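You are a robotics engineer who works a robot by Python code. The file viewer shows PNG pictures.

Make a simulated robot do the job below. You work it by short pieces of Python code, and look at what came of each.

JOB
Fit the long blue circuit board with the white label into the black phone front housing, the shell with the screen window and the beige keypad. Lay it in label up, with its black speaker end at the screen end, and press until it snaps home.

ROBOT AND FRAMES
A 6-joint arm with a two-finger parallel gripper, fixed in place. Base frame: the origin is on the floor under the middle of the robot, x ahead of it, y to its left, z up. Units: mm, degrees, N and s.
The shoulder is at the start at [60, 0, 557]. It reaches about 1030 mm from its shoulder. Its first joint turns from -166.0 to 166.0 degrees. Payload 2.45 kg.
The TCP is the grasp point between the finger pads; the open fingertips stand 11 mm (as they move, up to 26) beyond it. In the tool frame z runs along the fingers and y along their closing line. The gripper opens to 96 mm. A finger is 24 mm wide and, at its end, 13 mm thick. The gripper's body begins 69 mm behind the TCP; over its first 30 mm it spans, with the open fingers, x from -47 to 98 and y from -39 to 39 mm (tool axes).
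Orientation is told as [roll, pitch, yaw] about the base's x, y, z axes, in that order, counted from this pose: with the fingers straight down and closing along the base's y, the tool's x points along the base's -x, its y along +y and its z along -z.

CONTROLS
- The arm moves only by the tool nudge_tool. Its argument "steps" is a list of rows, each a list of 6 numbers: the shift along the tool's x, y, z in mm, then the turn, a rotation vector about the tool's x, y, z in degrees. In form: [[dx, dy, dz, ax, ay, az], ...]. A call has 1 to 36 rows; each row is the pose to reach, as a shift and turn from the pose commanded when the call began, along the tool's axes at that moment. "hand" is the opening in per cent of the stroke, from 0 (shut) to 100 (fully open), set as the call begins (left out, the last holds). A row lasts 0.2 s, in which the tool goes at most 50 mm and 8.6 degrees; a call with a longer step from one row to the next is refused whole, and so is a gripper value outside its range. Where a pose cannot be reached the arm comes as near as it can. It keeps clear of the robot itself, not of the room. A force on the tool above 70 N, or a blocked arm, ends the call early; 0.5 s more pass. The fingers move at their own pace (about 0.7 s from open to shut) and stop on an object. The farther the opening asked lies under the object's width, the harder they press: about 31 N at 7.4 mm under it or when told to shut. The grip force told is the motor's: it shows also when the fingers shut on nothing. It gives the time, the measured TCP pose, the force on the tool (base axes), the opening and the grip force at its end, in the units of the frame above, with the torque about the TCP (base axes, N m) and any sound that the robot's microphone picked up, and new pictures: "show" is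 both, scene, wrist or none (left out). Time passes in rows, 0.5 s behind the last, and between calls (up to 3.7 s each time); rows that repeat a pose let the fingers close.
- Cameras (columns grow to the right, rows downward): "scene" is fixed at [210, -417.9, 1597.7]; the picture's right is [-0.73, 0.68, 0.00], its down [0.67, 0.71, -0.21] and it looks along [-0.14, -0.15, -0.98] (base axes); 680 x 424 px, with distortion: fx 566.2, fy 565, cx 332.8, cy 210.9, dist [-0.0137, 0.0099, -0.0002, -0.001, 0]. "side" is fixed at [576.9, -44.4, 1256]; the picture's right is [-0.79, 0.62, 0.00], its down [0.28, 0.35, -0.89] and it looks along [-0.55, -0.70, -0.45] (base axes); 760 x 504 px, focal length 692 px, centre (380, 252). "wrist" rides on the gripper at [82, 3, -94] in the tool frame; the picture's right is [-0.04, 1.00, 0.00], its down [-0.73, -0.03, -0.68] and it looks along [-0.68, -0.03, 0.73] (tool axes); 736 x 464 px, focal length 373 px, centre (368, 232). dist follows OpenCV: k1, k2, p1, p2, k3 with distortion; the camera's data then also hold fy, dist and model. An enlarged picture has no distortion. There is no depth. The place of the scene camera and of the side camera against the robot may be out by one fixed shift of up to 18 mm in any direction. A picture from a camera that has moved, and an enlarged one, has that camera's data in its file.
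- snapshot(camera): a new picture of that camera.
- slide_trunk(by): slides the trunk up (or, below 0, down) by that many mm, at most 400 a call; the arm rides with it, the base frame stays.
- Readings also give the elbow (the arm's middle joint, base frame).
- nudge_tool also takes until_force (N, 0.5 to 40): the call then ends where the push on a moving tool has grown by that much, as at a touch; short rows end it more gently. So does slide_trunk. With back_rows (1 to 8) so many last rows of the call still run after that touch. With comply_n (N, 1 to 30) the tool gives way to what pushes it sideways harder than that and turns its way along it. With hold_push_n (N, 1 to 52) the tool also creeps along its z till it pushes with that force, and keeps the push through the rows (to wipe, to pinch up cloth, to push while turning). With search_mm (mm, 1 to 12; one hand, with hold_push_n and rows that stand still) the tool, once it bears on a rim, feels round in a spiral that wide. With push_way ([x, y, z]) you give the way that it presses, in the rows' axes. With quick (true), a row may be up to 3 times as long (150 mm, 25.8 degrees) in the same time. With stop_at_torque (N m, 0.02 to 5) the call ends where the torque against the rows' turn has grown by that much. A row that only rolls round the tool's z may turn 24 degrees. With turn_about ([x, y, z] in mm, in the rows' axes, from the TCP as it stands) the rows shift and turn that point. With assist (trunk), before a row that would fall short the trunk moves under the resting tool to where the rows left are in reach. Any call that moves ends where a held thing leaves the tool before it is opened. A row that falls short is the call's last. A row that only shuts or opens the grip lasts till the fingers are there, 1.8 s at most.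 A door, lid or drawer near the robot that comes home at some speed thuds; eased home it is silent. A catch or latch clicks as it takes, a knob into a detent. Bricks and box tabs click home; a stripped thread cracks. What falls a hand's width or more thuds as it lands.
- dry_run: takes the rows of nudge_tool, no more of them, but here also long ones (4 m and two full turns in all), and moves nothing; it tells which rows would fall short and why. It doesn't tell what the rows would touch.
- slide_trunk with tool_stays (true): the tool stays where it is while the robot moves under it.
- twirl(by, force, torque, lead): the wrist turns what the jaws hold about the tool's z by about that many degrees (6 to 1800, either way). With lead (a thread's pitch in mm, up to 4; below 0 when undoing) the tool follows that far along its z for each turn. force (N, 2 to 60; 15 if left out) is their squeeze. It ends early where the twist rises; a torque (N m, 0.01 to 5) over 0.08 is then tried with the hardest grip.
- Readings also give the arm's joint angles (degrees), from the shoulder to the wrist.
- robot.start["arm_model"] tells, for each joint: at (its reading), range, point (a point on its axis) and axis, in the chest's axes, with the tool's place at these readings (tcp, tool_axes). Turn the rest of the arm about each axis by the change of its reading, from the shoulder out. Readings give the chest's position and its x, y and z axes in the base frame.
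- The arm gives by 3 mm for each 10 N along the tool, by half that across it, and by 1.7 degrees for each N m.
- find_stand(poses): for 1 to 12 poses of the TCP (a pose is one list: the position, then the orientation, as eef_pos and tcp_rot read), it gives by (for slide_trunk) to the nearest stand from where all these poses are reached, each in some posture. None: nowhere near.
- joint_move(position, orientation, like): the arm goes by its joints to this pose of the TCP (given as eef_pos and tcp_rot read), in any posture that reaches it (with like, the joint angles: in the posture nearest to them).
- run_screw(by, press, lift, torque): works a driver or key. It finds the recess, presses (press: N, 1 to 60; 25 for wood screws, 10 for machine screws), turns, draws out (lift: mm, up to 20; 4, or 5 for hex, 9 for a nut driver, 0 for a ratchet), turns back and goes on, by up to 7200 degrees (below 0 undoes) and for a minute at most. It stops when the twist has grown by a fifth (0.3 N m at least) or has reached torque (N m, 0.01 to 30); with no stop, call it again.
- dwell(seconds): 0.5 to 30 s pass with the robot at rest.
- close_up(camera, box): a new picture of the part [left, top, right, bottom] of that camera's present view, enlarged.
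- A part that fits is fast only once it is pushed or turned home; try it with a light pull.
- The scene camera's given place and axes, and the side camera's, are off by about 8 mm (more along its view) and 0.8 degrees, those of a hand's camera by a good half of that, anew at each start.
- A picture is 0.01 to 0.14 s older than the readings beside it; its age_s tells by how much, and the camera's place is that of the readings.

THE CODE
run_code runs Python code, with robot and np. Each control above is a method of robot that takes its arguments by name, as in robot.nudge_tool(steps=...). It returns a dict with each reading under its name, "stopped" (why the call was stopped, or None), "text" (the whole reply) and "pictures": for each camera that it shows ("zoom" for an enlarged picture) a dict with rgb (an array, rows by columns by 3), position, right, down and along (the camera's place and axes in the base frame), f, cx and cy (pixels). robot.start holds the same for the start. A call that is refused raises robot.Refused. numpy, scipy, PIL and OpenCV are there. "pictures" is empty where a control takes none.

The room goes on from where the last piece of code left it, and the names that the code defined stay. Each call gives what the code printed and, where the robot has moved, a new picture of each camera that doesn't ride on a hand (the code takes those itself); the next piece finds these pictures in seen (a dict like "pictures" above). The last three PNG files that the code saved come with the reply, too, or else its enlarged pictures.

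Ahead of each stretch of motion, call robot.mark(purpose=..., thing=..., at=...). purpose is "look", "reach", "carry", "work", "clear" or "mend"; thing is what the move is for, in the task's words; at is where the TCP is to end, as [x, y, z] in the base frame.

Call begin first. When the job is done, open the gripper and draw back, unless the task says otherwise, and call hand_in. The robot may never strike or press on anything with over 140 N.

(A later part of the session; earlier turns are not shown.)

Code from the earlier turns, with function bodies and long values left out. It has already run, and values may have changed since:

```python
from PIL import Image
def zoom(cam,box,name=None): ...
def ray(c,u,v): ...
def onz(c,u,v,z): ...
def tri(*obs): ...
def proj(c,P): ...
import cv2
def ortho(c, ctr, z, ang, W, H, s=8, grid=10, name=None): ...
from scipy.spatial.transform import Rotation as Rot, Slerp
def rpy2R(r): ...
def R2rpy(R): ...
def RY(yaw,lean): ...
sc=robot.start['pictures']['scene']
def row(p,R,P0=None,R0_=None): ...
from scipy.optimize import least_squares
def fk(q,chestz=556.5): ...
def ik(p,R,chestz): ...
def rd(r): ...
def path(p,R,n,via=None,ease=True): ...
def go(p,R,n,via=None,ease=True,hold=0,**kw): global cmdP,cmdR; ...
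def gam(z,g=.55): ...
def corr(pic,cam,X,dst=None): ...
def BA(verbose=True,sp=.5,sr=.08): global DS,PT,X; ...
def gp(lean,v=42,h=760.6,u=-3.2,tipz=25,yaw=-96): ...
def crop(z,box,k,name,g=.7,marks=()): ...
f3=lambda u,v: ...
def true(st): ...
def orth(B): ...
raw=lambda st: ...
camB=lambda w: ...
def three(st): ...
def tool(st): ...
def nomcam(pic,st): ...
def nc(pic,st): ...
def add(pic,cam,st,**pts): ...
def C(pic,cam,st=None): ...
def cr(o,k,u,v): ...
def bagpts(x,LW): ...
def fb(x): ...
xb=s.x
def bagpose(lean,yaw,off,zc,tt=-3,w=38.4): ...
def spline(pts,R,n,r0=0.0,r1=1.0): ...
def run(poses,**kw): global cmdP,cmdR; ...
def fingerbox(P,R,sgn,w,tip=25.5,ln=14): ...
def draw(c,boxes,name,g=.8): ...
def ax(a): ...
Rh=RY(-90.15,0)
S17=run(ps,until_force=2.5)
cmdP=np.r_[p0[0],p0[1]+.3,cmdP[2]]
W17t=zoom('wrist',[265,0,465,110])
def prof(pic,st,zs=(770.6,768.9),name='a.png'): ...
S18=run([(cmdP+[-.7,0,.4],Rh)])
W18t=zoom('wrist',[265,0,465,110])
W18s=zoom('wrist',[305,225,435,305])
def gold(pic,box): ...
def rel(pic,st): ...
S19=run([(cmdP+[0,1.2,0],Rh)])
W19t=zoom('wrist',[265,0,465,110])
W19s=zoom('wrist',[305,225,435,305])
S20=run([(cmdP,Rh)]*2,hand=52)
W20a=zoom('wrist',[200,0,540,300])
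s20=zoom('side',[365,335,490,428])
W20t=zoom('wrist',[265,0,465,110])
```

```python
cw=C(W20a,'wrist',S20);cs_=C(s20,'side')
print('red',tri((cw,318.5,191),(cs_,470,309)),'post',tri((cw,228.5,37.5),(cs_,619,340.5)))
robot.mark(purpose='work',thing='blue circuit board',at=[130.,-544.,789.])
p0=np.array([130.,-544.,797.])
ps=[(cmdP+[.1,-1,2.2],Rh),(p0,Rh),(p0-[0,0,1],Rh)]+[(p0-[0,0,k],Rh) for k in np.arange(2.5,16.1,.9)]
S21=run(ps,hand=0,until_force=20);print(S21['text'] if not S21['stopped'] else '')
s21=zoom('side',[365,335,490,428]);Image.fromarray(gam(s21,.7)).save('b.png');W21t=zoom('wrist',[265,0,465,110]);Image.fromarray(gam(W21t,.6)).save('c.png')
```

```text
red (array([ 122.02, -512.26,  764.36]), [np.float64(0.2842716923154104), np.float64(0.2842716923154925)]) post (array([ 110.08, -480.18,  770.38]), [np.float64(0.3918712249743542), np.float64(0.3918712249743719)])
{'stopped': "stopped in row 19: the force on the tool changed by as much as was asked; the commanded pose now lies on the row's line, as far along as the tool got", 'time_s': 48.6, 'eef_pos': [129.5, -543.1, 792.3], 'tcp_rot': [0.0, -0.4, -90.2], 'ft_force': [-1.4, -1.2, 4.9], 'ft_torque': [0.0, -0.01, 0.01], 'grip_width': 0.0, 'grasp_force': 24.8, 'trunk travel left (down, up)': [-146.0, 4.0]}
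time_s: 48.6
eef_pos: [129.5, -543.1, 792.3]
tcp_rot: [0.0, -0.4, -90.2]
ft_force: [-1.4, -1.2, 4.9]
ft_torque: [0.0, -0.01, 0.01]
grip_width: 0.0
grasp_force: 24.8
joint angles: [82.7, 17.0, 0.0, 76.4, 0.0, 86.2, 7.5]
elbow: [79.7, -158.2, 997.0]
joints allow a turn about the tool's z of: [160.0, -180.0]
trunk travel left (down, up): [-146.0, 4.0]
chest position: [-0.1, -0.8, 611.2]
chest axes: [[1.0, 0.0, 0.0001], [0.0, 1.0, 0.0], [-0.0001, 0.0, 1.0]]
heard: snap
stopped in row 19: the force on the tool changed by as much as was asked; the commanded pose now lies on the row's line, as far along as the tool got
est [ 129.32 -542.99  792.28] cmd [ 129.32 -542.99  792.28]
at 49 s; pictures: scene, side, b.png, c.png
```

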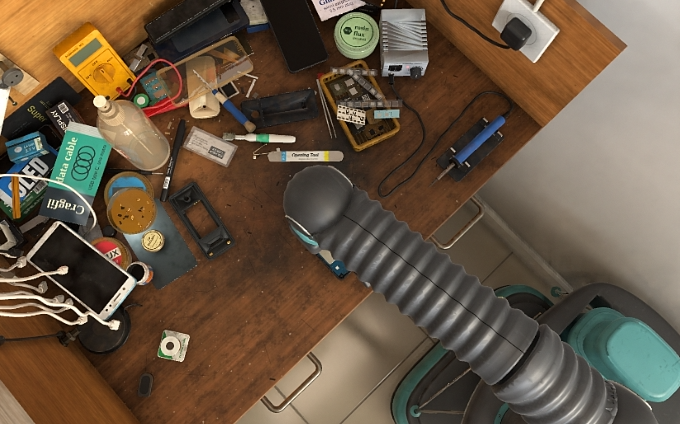

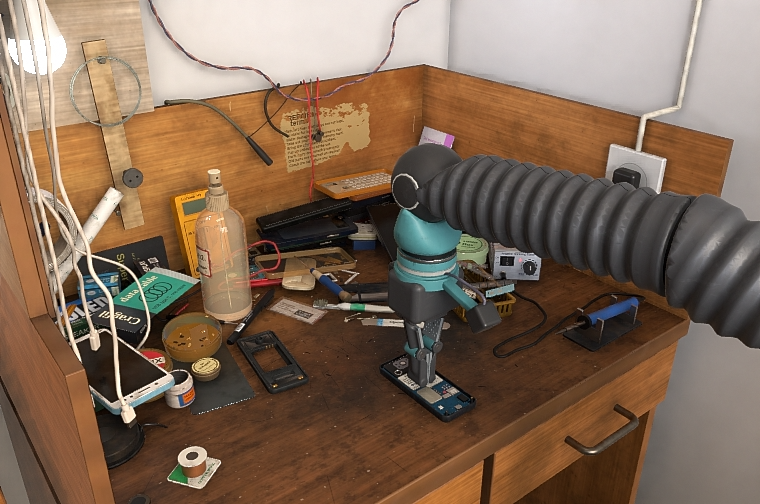

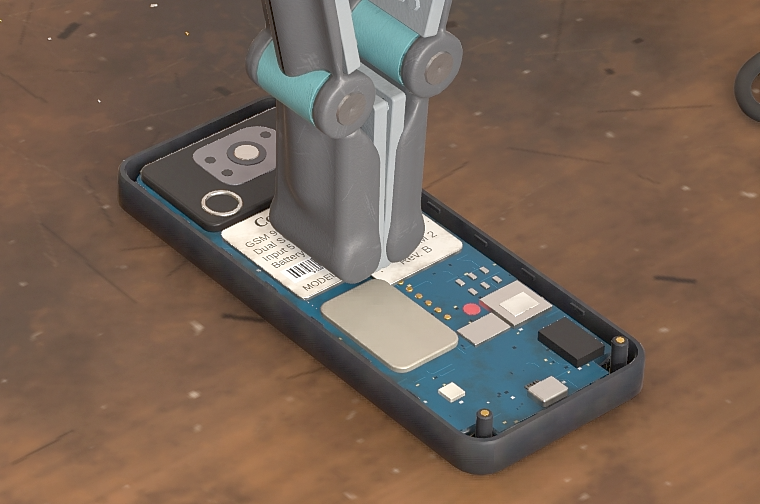

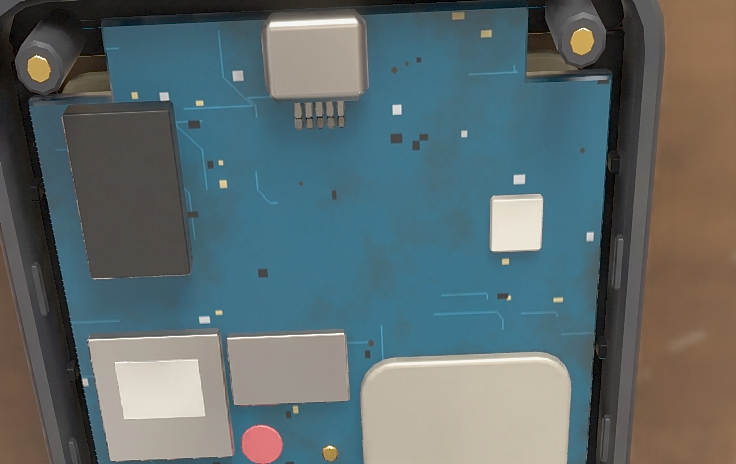

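```python
W21a=zoom('wrist',[200,0,540,300]);Image.fromarray(gam(W21a,.6)).save('a.png')
s21b=zoom('side',[372,345,440,395]);Image.fromarray(gam(s21b,.6)).save('b.png')
s21c=zoom('side',[415,375,483,425]);Image.fromarray(gam(s21c,.6)).save('c.png')
```

```text
at 49 s; pictures: a.png, b.png, c.png
```

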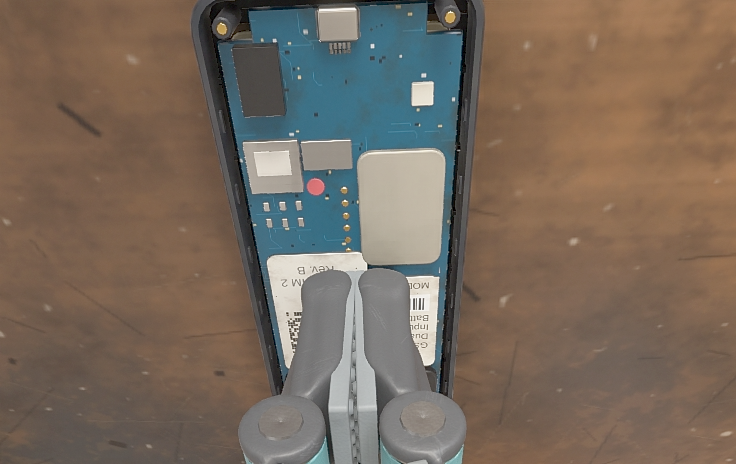

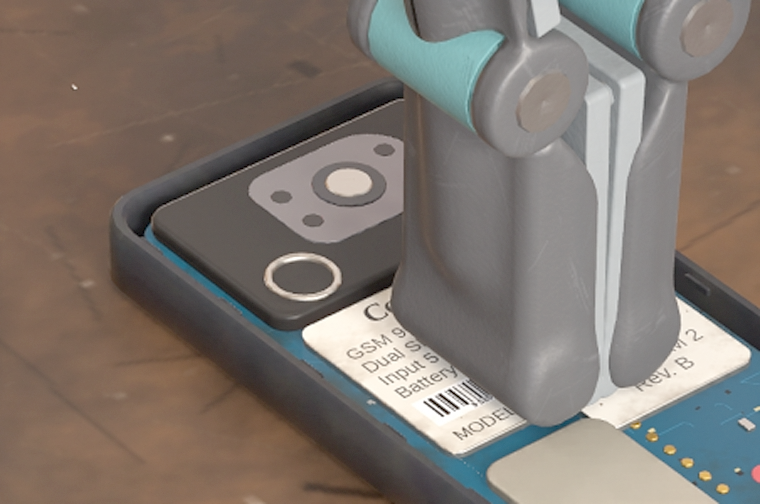

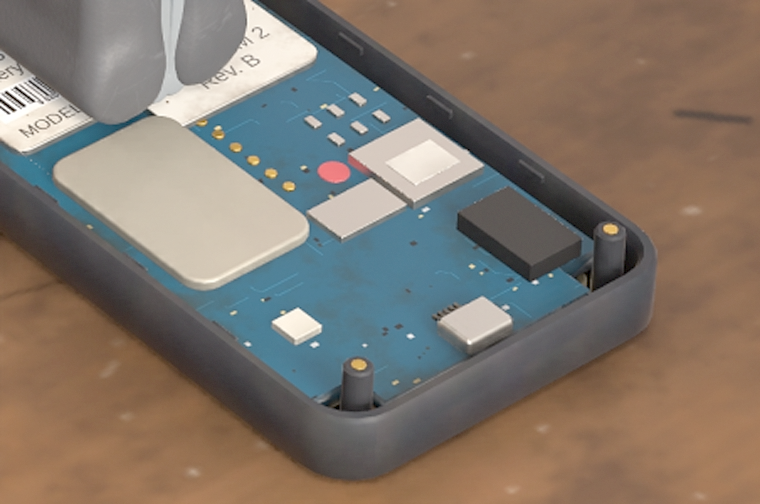

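```python
o1=(PT['red']+PT['spk'])/2
obs=[(C(s21b,'side'),n,p) for n,p in dict(spk=(349.5,182),ring=(303,277),d2=(384,150),d3=(313.5,220.5),d4=(281.5,197)).items()]
obs+=[(C(s21c,'side'),n,p) for n,p in dict(red=(334,172),led=(297,323),sim=(422.5,161)).items()]
obsw=[(n,p) for n,p in dict(red=(316,186.5),led=(422.5,94),sim=(272,163.5)).items()]
posts=[onz(C(s21c,'side'),*p,771.4) for p in((610,229.5),(358,365))];print(posts)
cw=C(W21a,'wrist',S21)
def fp(x):
    R=Rot.from_rotvec(x[3:6],degrees=True).as_matrix();T=lambda n:x[:3]+R@(PT[n]-o1)
    return np.ravel([proj(c,T(n))-p for c,n,p in obs]+[proj(cw,T(n)+x[6:9])-p for n,p in obsw]+[proj(cw,q+x[6:9])-p for q,p in zip(posts,((221.5,28.5),(450.5,17)))])
s=least_squares(fp,[126,-545,767,0,0,6,0,0,0]);print(s.x,np.abs(s.fun).max())
R=Rot.from_rotvec(s.x[3:6],degrees=True).as_matrix()
for n in('spk','ring','red','led','usb'): q=s.x[:3]+R@(PT[n]-o1);print(n,q,'above its height on the bench',round(q[2]-PT[n][2],2))
print('seat',PT['hA'][2],PT['hB'][2],PT['k1'][2],PT['k12'][2])
```

```text
[array([ 111.02, -479.52,  771.4 ]), array([ 148.92, -479.6 ,  771.4 ])]
[ 125.22 -545.48  767.33    0.1     0.03    5.42   -0.82    0.34    0.69] 3.5433985163174384
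spk [ 127.4  -579.99  768.89] above its height on the bench 3.1
ring [ 143.44 -569.5   768.35] above its height on the bench 3.11
red [ 123.04 -510.97  765.77] above its height on the bench 3.22
led [ 145.03 -493.51  766.23] above its height on the bench 3.23
usb [ 130.1  -480.54  767.55] above its height on the bench 3.26
seat 762.8638290177532 762.4600369066351 762.5418360209619 762.9094093912594
at 49 s; pictures: none, as the robot has not moved
```

```python
def cc(z,b,k): return cv2.resize(gam(z,.55)[b[1]:b[3],b[0]:b[2]],None,fx=k,fy=k,interpolation=cv2.INTER_CUBIC)
Image.fromarray(np.hstack([cc(z,[105,125,245,265],4) for z in(s20,s21)])).save('a.png')
Image.fromarray(np.hstack([cc(z,[420,280,650,480],2.6) for z in(s20,s21)])).save('b.png')
cw=C(W20a,'wrist',S20)
obs=[(C(s20,'side'),n,p) for n,p in dict(red=(470,309),led=(449.5,388),sim=(518,302)).items()]
obsw=list(dict(red=(318.5,191),led=(423,102.5),sim=(277,169.5),spk=(356.5,410.5),ring=(412,383.5)).items())
def fp2(x):
    R=Rot.from_rotvec(x[3:6],degrees=True).as_matrix();T=lambda n:x[:3]+R@(PT[n]-o1)
    return np.ravel([proj(c,T(n))-p for c,n,p in obs]+[proj(cw,T(n)+x[6:9])-p for n,p in obsw]+[proj(cw,q+x[6:9])-p for q,p in zip((PT['hC'],PT['hD']),((228.5,37.5),(451,26)))])
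s=least_squares(fp2,[126,-545,767,0,0,6,0,0,0]);print('before',s.x,np.abs(s.fun).max())
```

```text
before [ 125.47 -546.06  766.2     1.72    0.09    5.58   -1.1     0.27    0.28] 1.2820153310826186
at 49 s; pictures: a.png, b.png
```

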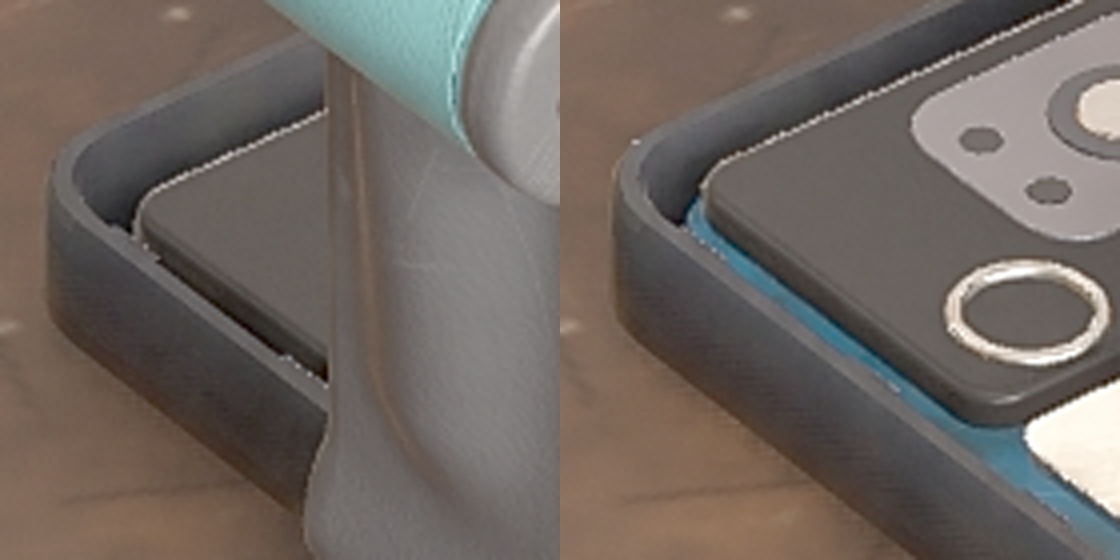

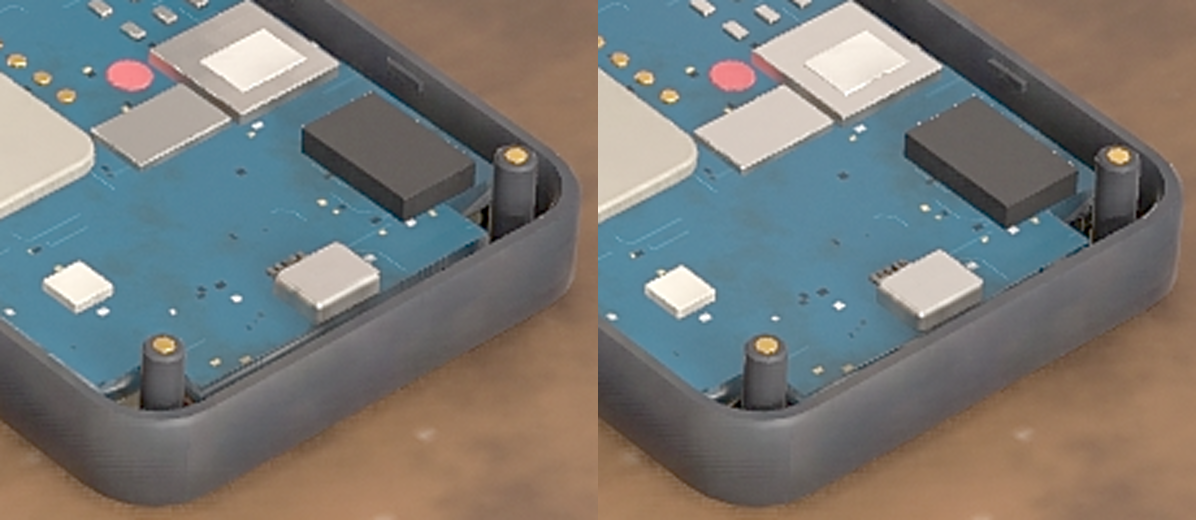

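```python
E=np.array([235.,-460,890]);robot.mark(purpose='clear',thing='blue circuit board',at=[float(x) for x in E])
cmdR=Rh
ps=spline([cmdP+[0,0,75],E],Rh,8);print(ps[0][0]-cmdP)
d=robot.dry_run(steps=[row(*x) for x in ps])['text'];print(d);assert d.startswith('every')
S22=run(ps,hand=100);print('heard' in S22['text'])
s22=zoom('side',[365,335,490,428]);Image.fromarray(gam(s22,.7)).save('a.png')
zE=zoom('scene',[285,200,367,282]);Image.fromarray(gam(zE,.7)).save('b.png')
zG=zoom('scene',[165,100,275,175],'c.png')
```

```text
[ 0.75  0.59 12.23]
every row is in reach
{'stopped': None, 'time_s': 50.7, 'eef_pos': [232.5, -459.4, 890.8], 'tcp_rot': [-0.2, -0.2, -90.3], 'ft_force': [-0.2, -0.1, 0.0], 'ft_torque': [-0.03, -0.02, 0.01], 'grip_width': 95.6, 'grasp_force': 0.1, 'trunk travel left (down, up)': [-146.0, 4.0]}
est [ 232.03 -459.66  891.05] cmd [ 235. -460.  890.]
False
at 51 s; pictures: scene, side, a.png, b.png, c.png
```

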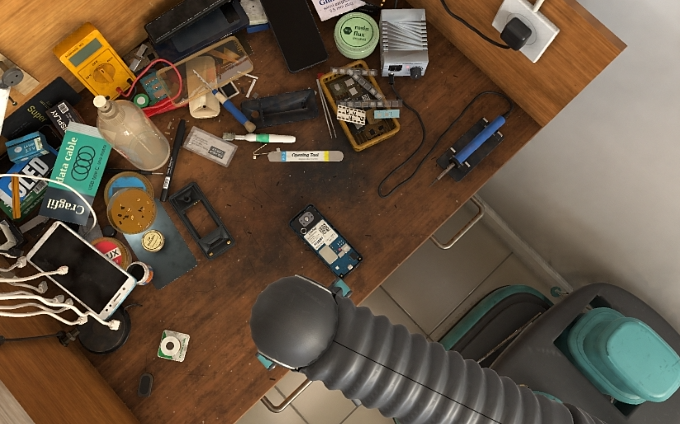

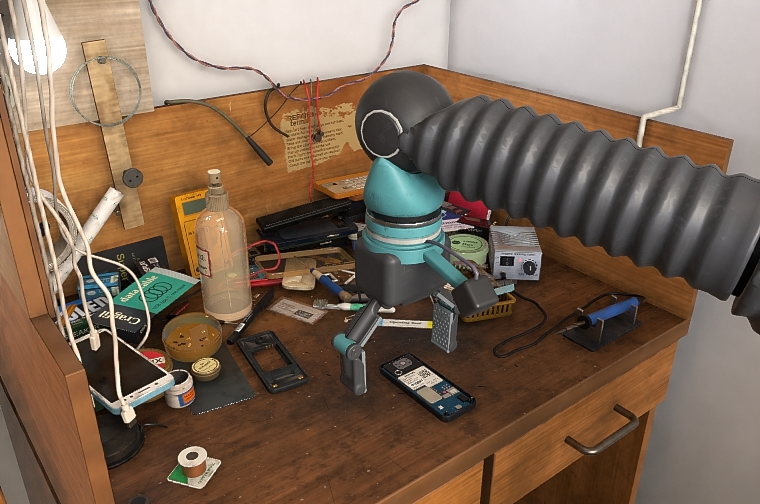

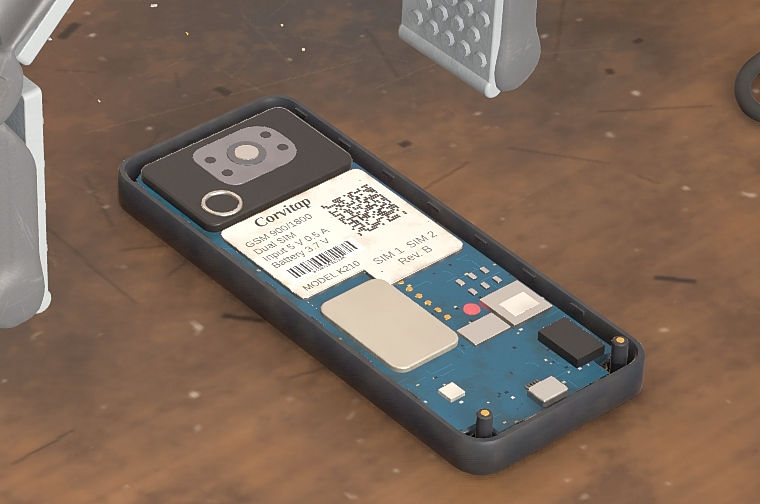

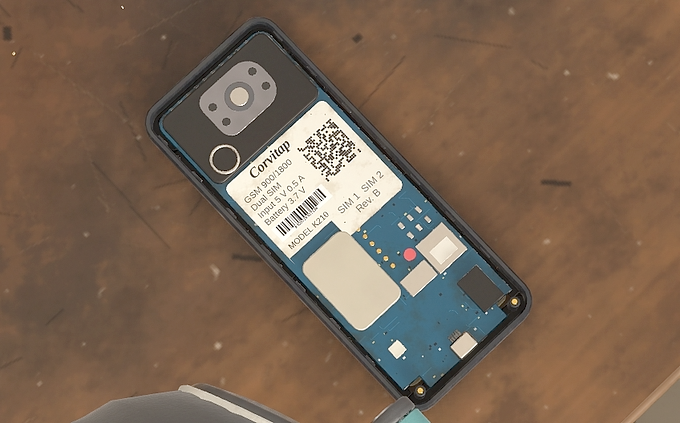

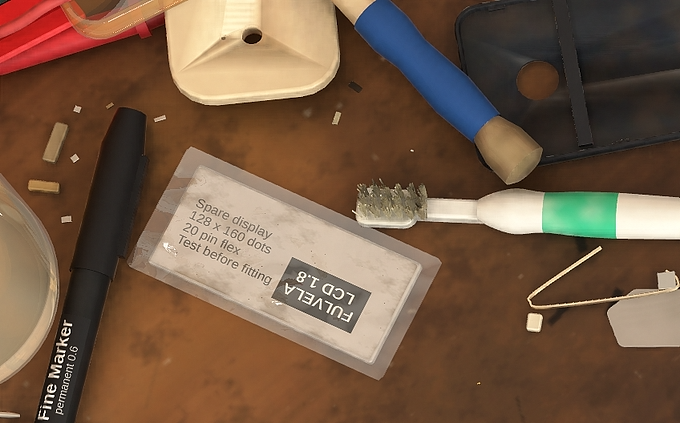

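```python
cg=C(zG,'scene');Q={n:onz(cg,*p,763.7) for n,p in dict(A=(371,362),B=(421,267),C=(200,166),D=(151,259)).items()}
B0=bagpts(xb[:6],xb[12:]);a0=np.array([B0[k] for k in 'ABCD']);a1=np.array([Q[k] for k in 'ABCD'])
Rr,_=Rot.align_vectors(a1-a1.mean(0),a0-a0.mean(0));print('turn',np.degrees(Rr.magnitude()),'shift',np.linalg.norm(a1.mean(0)-a0.mean(0)))
now=robot.snapshot(camera='scene')['pictures']['scene']['rgb']
df=np.clip(np.abs(cv2.GaussianBlur(now,(3,3),0).astype(int)-cv2.GaussianBlur(sc['rgb'],(3,3),0))*3,0,255).astype(np.uint8)
Image.fromarray(cv2.resize(df,None,fx=1.5,fy=1.5)).save('a.png')
```

```text
turn 17.427260873120964 shift 18.80216923693214
at 51 s; pictures: a.png
```

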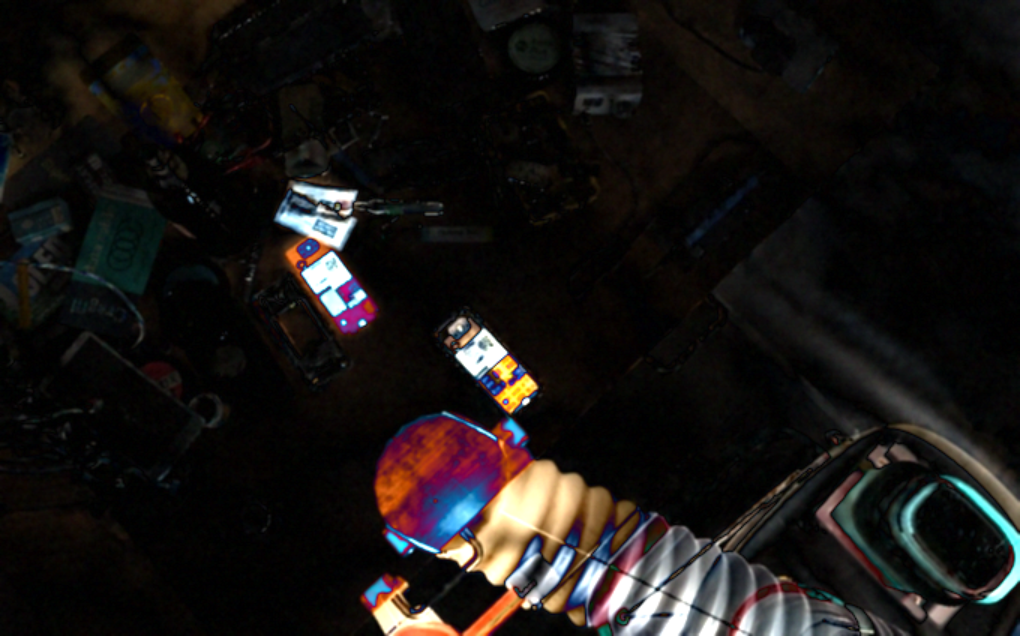

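Request:
hand_in()

```text
Handed in.
```

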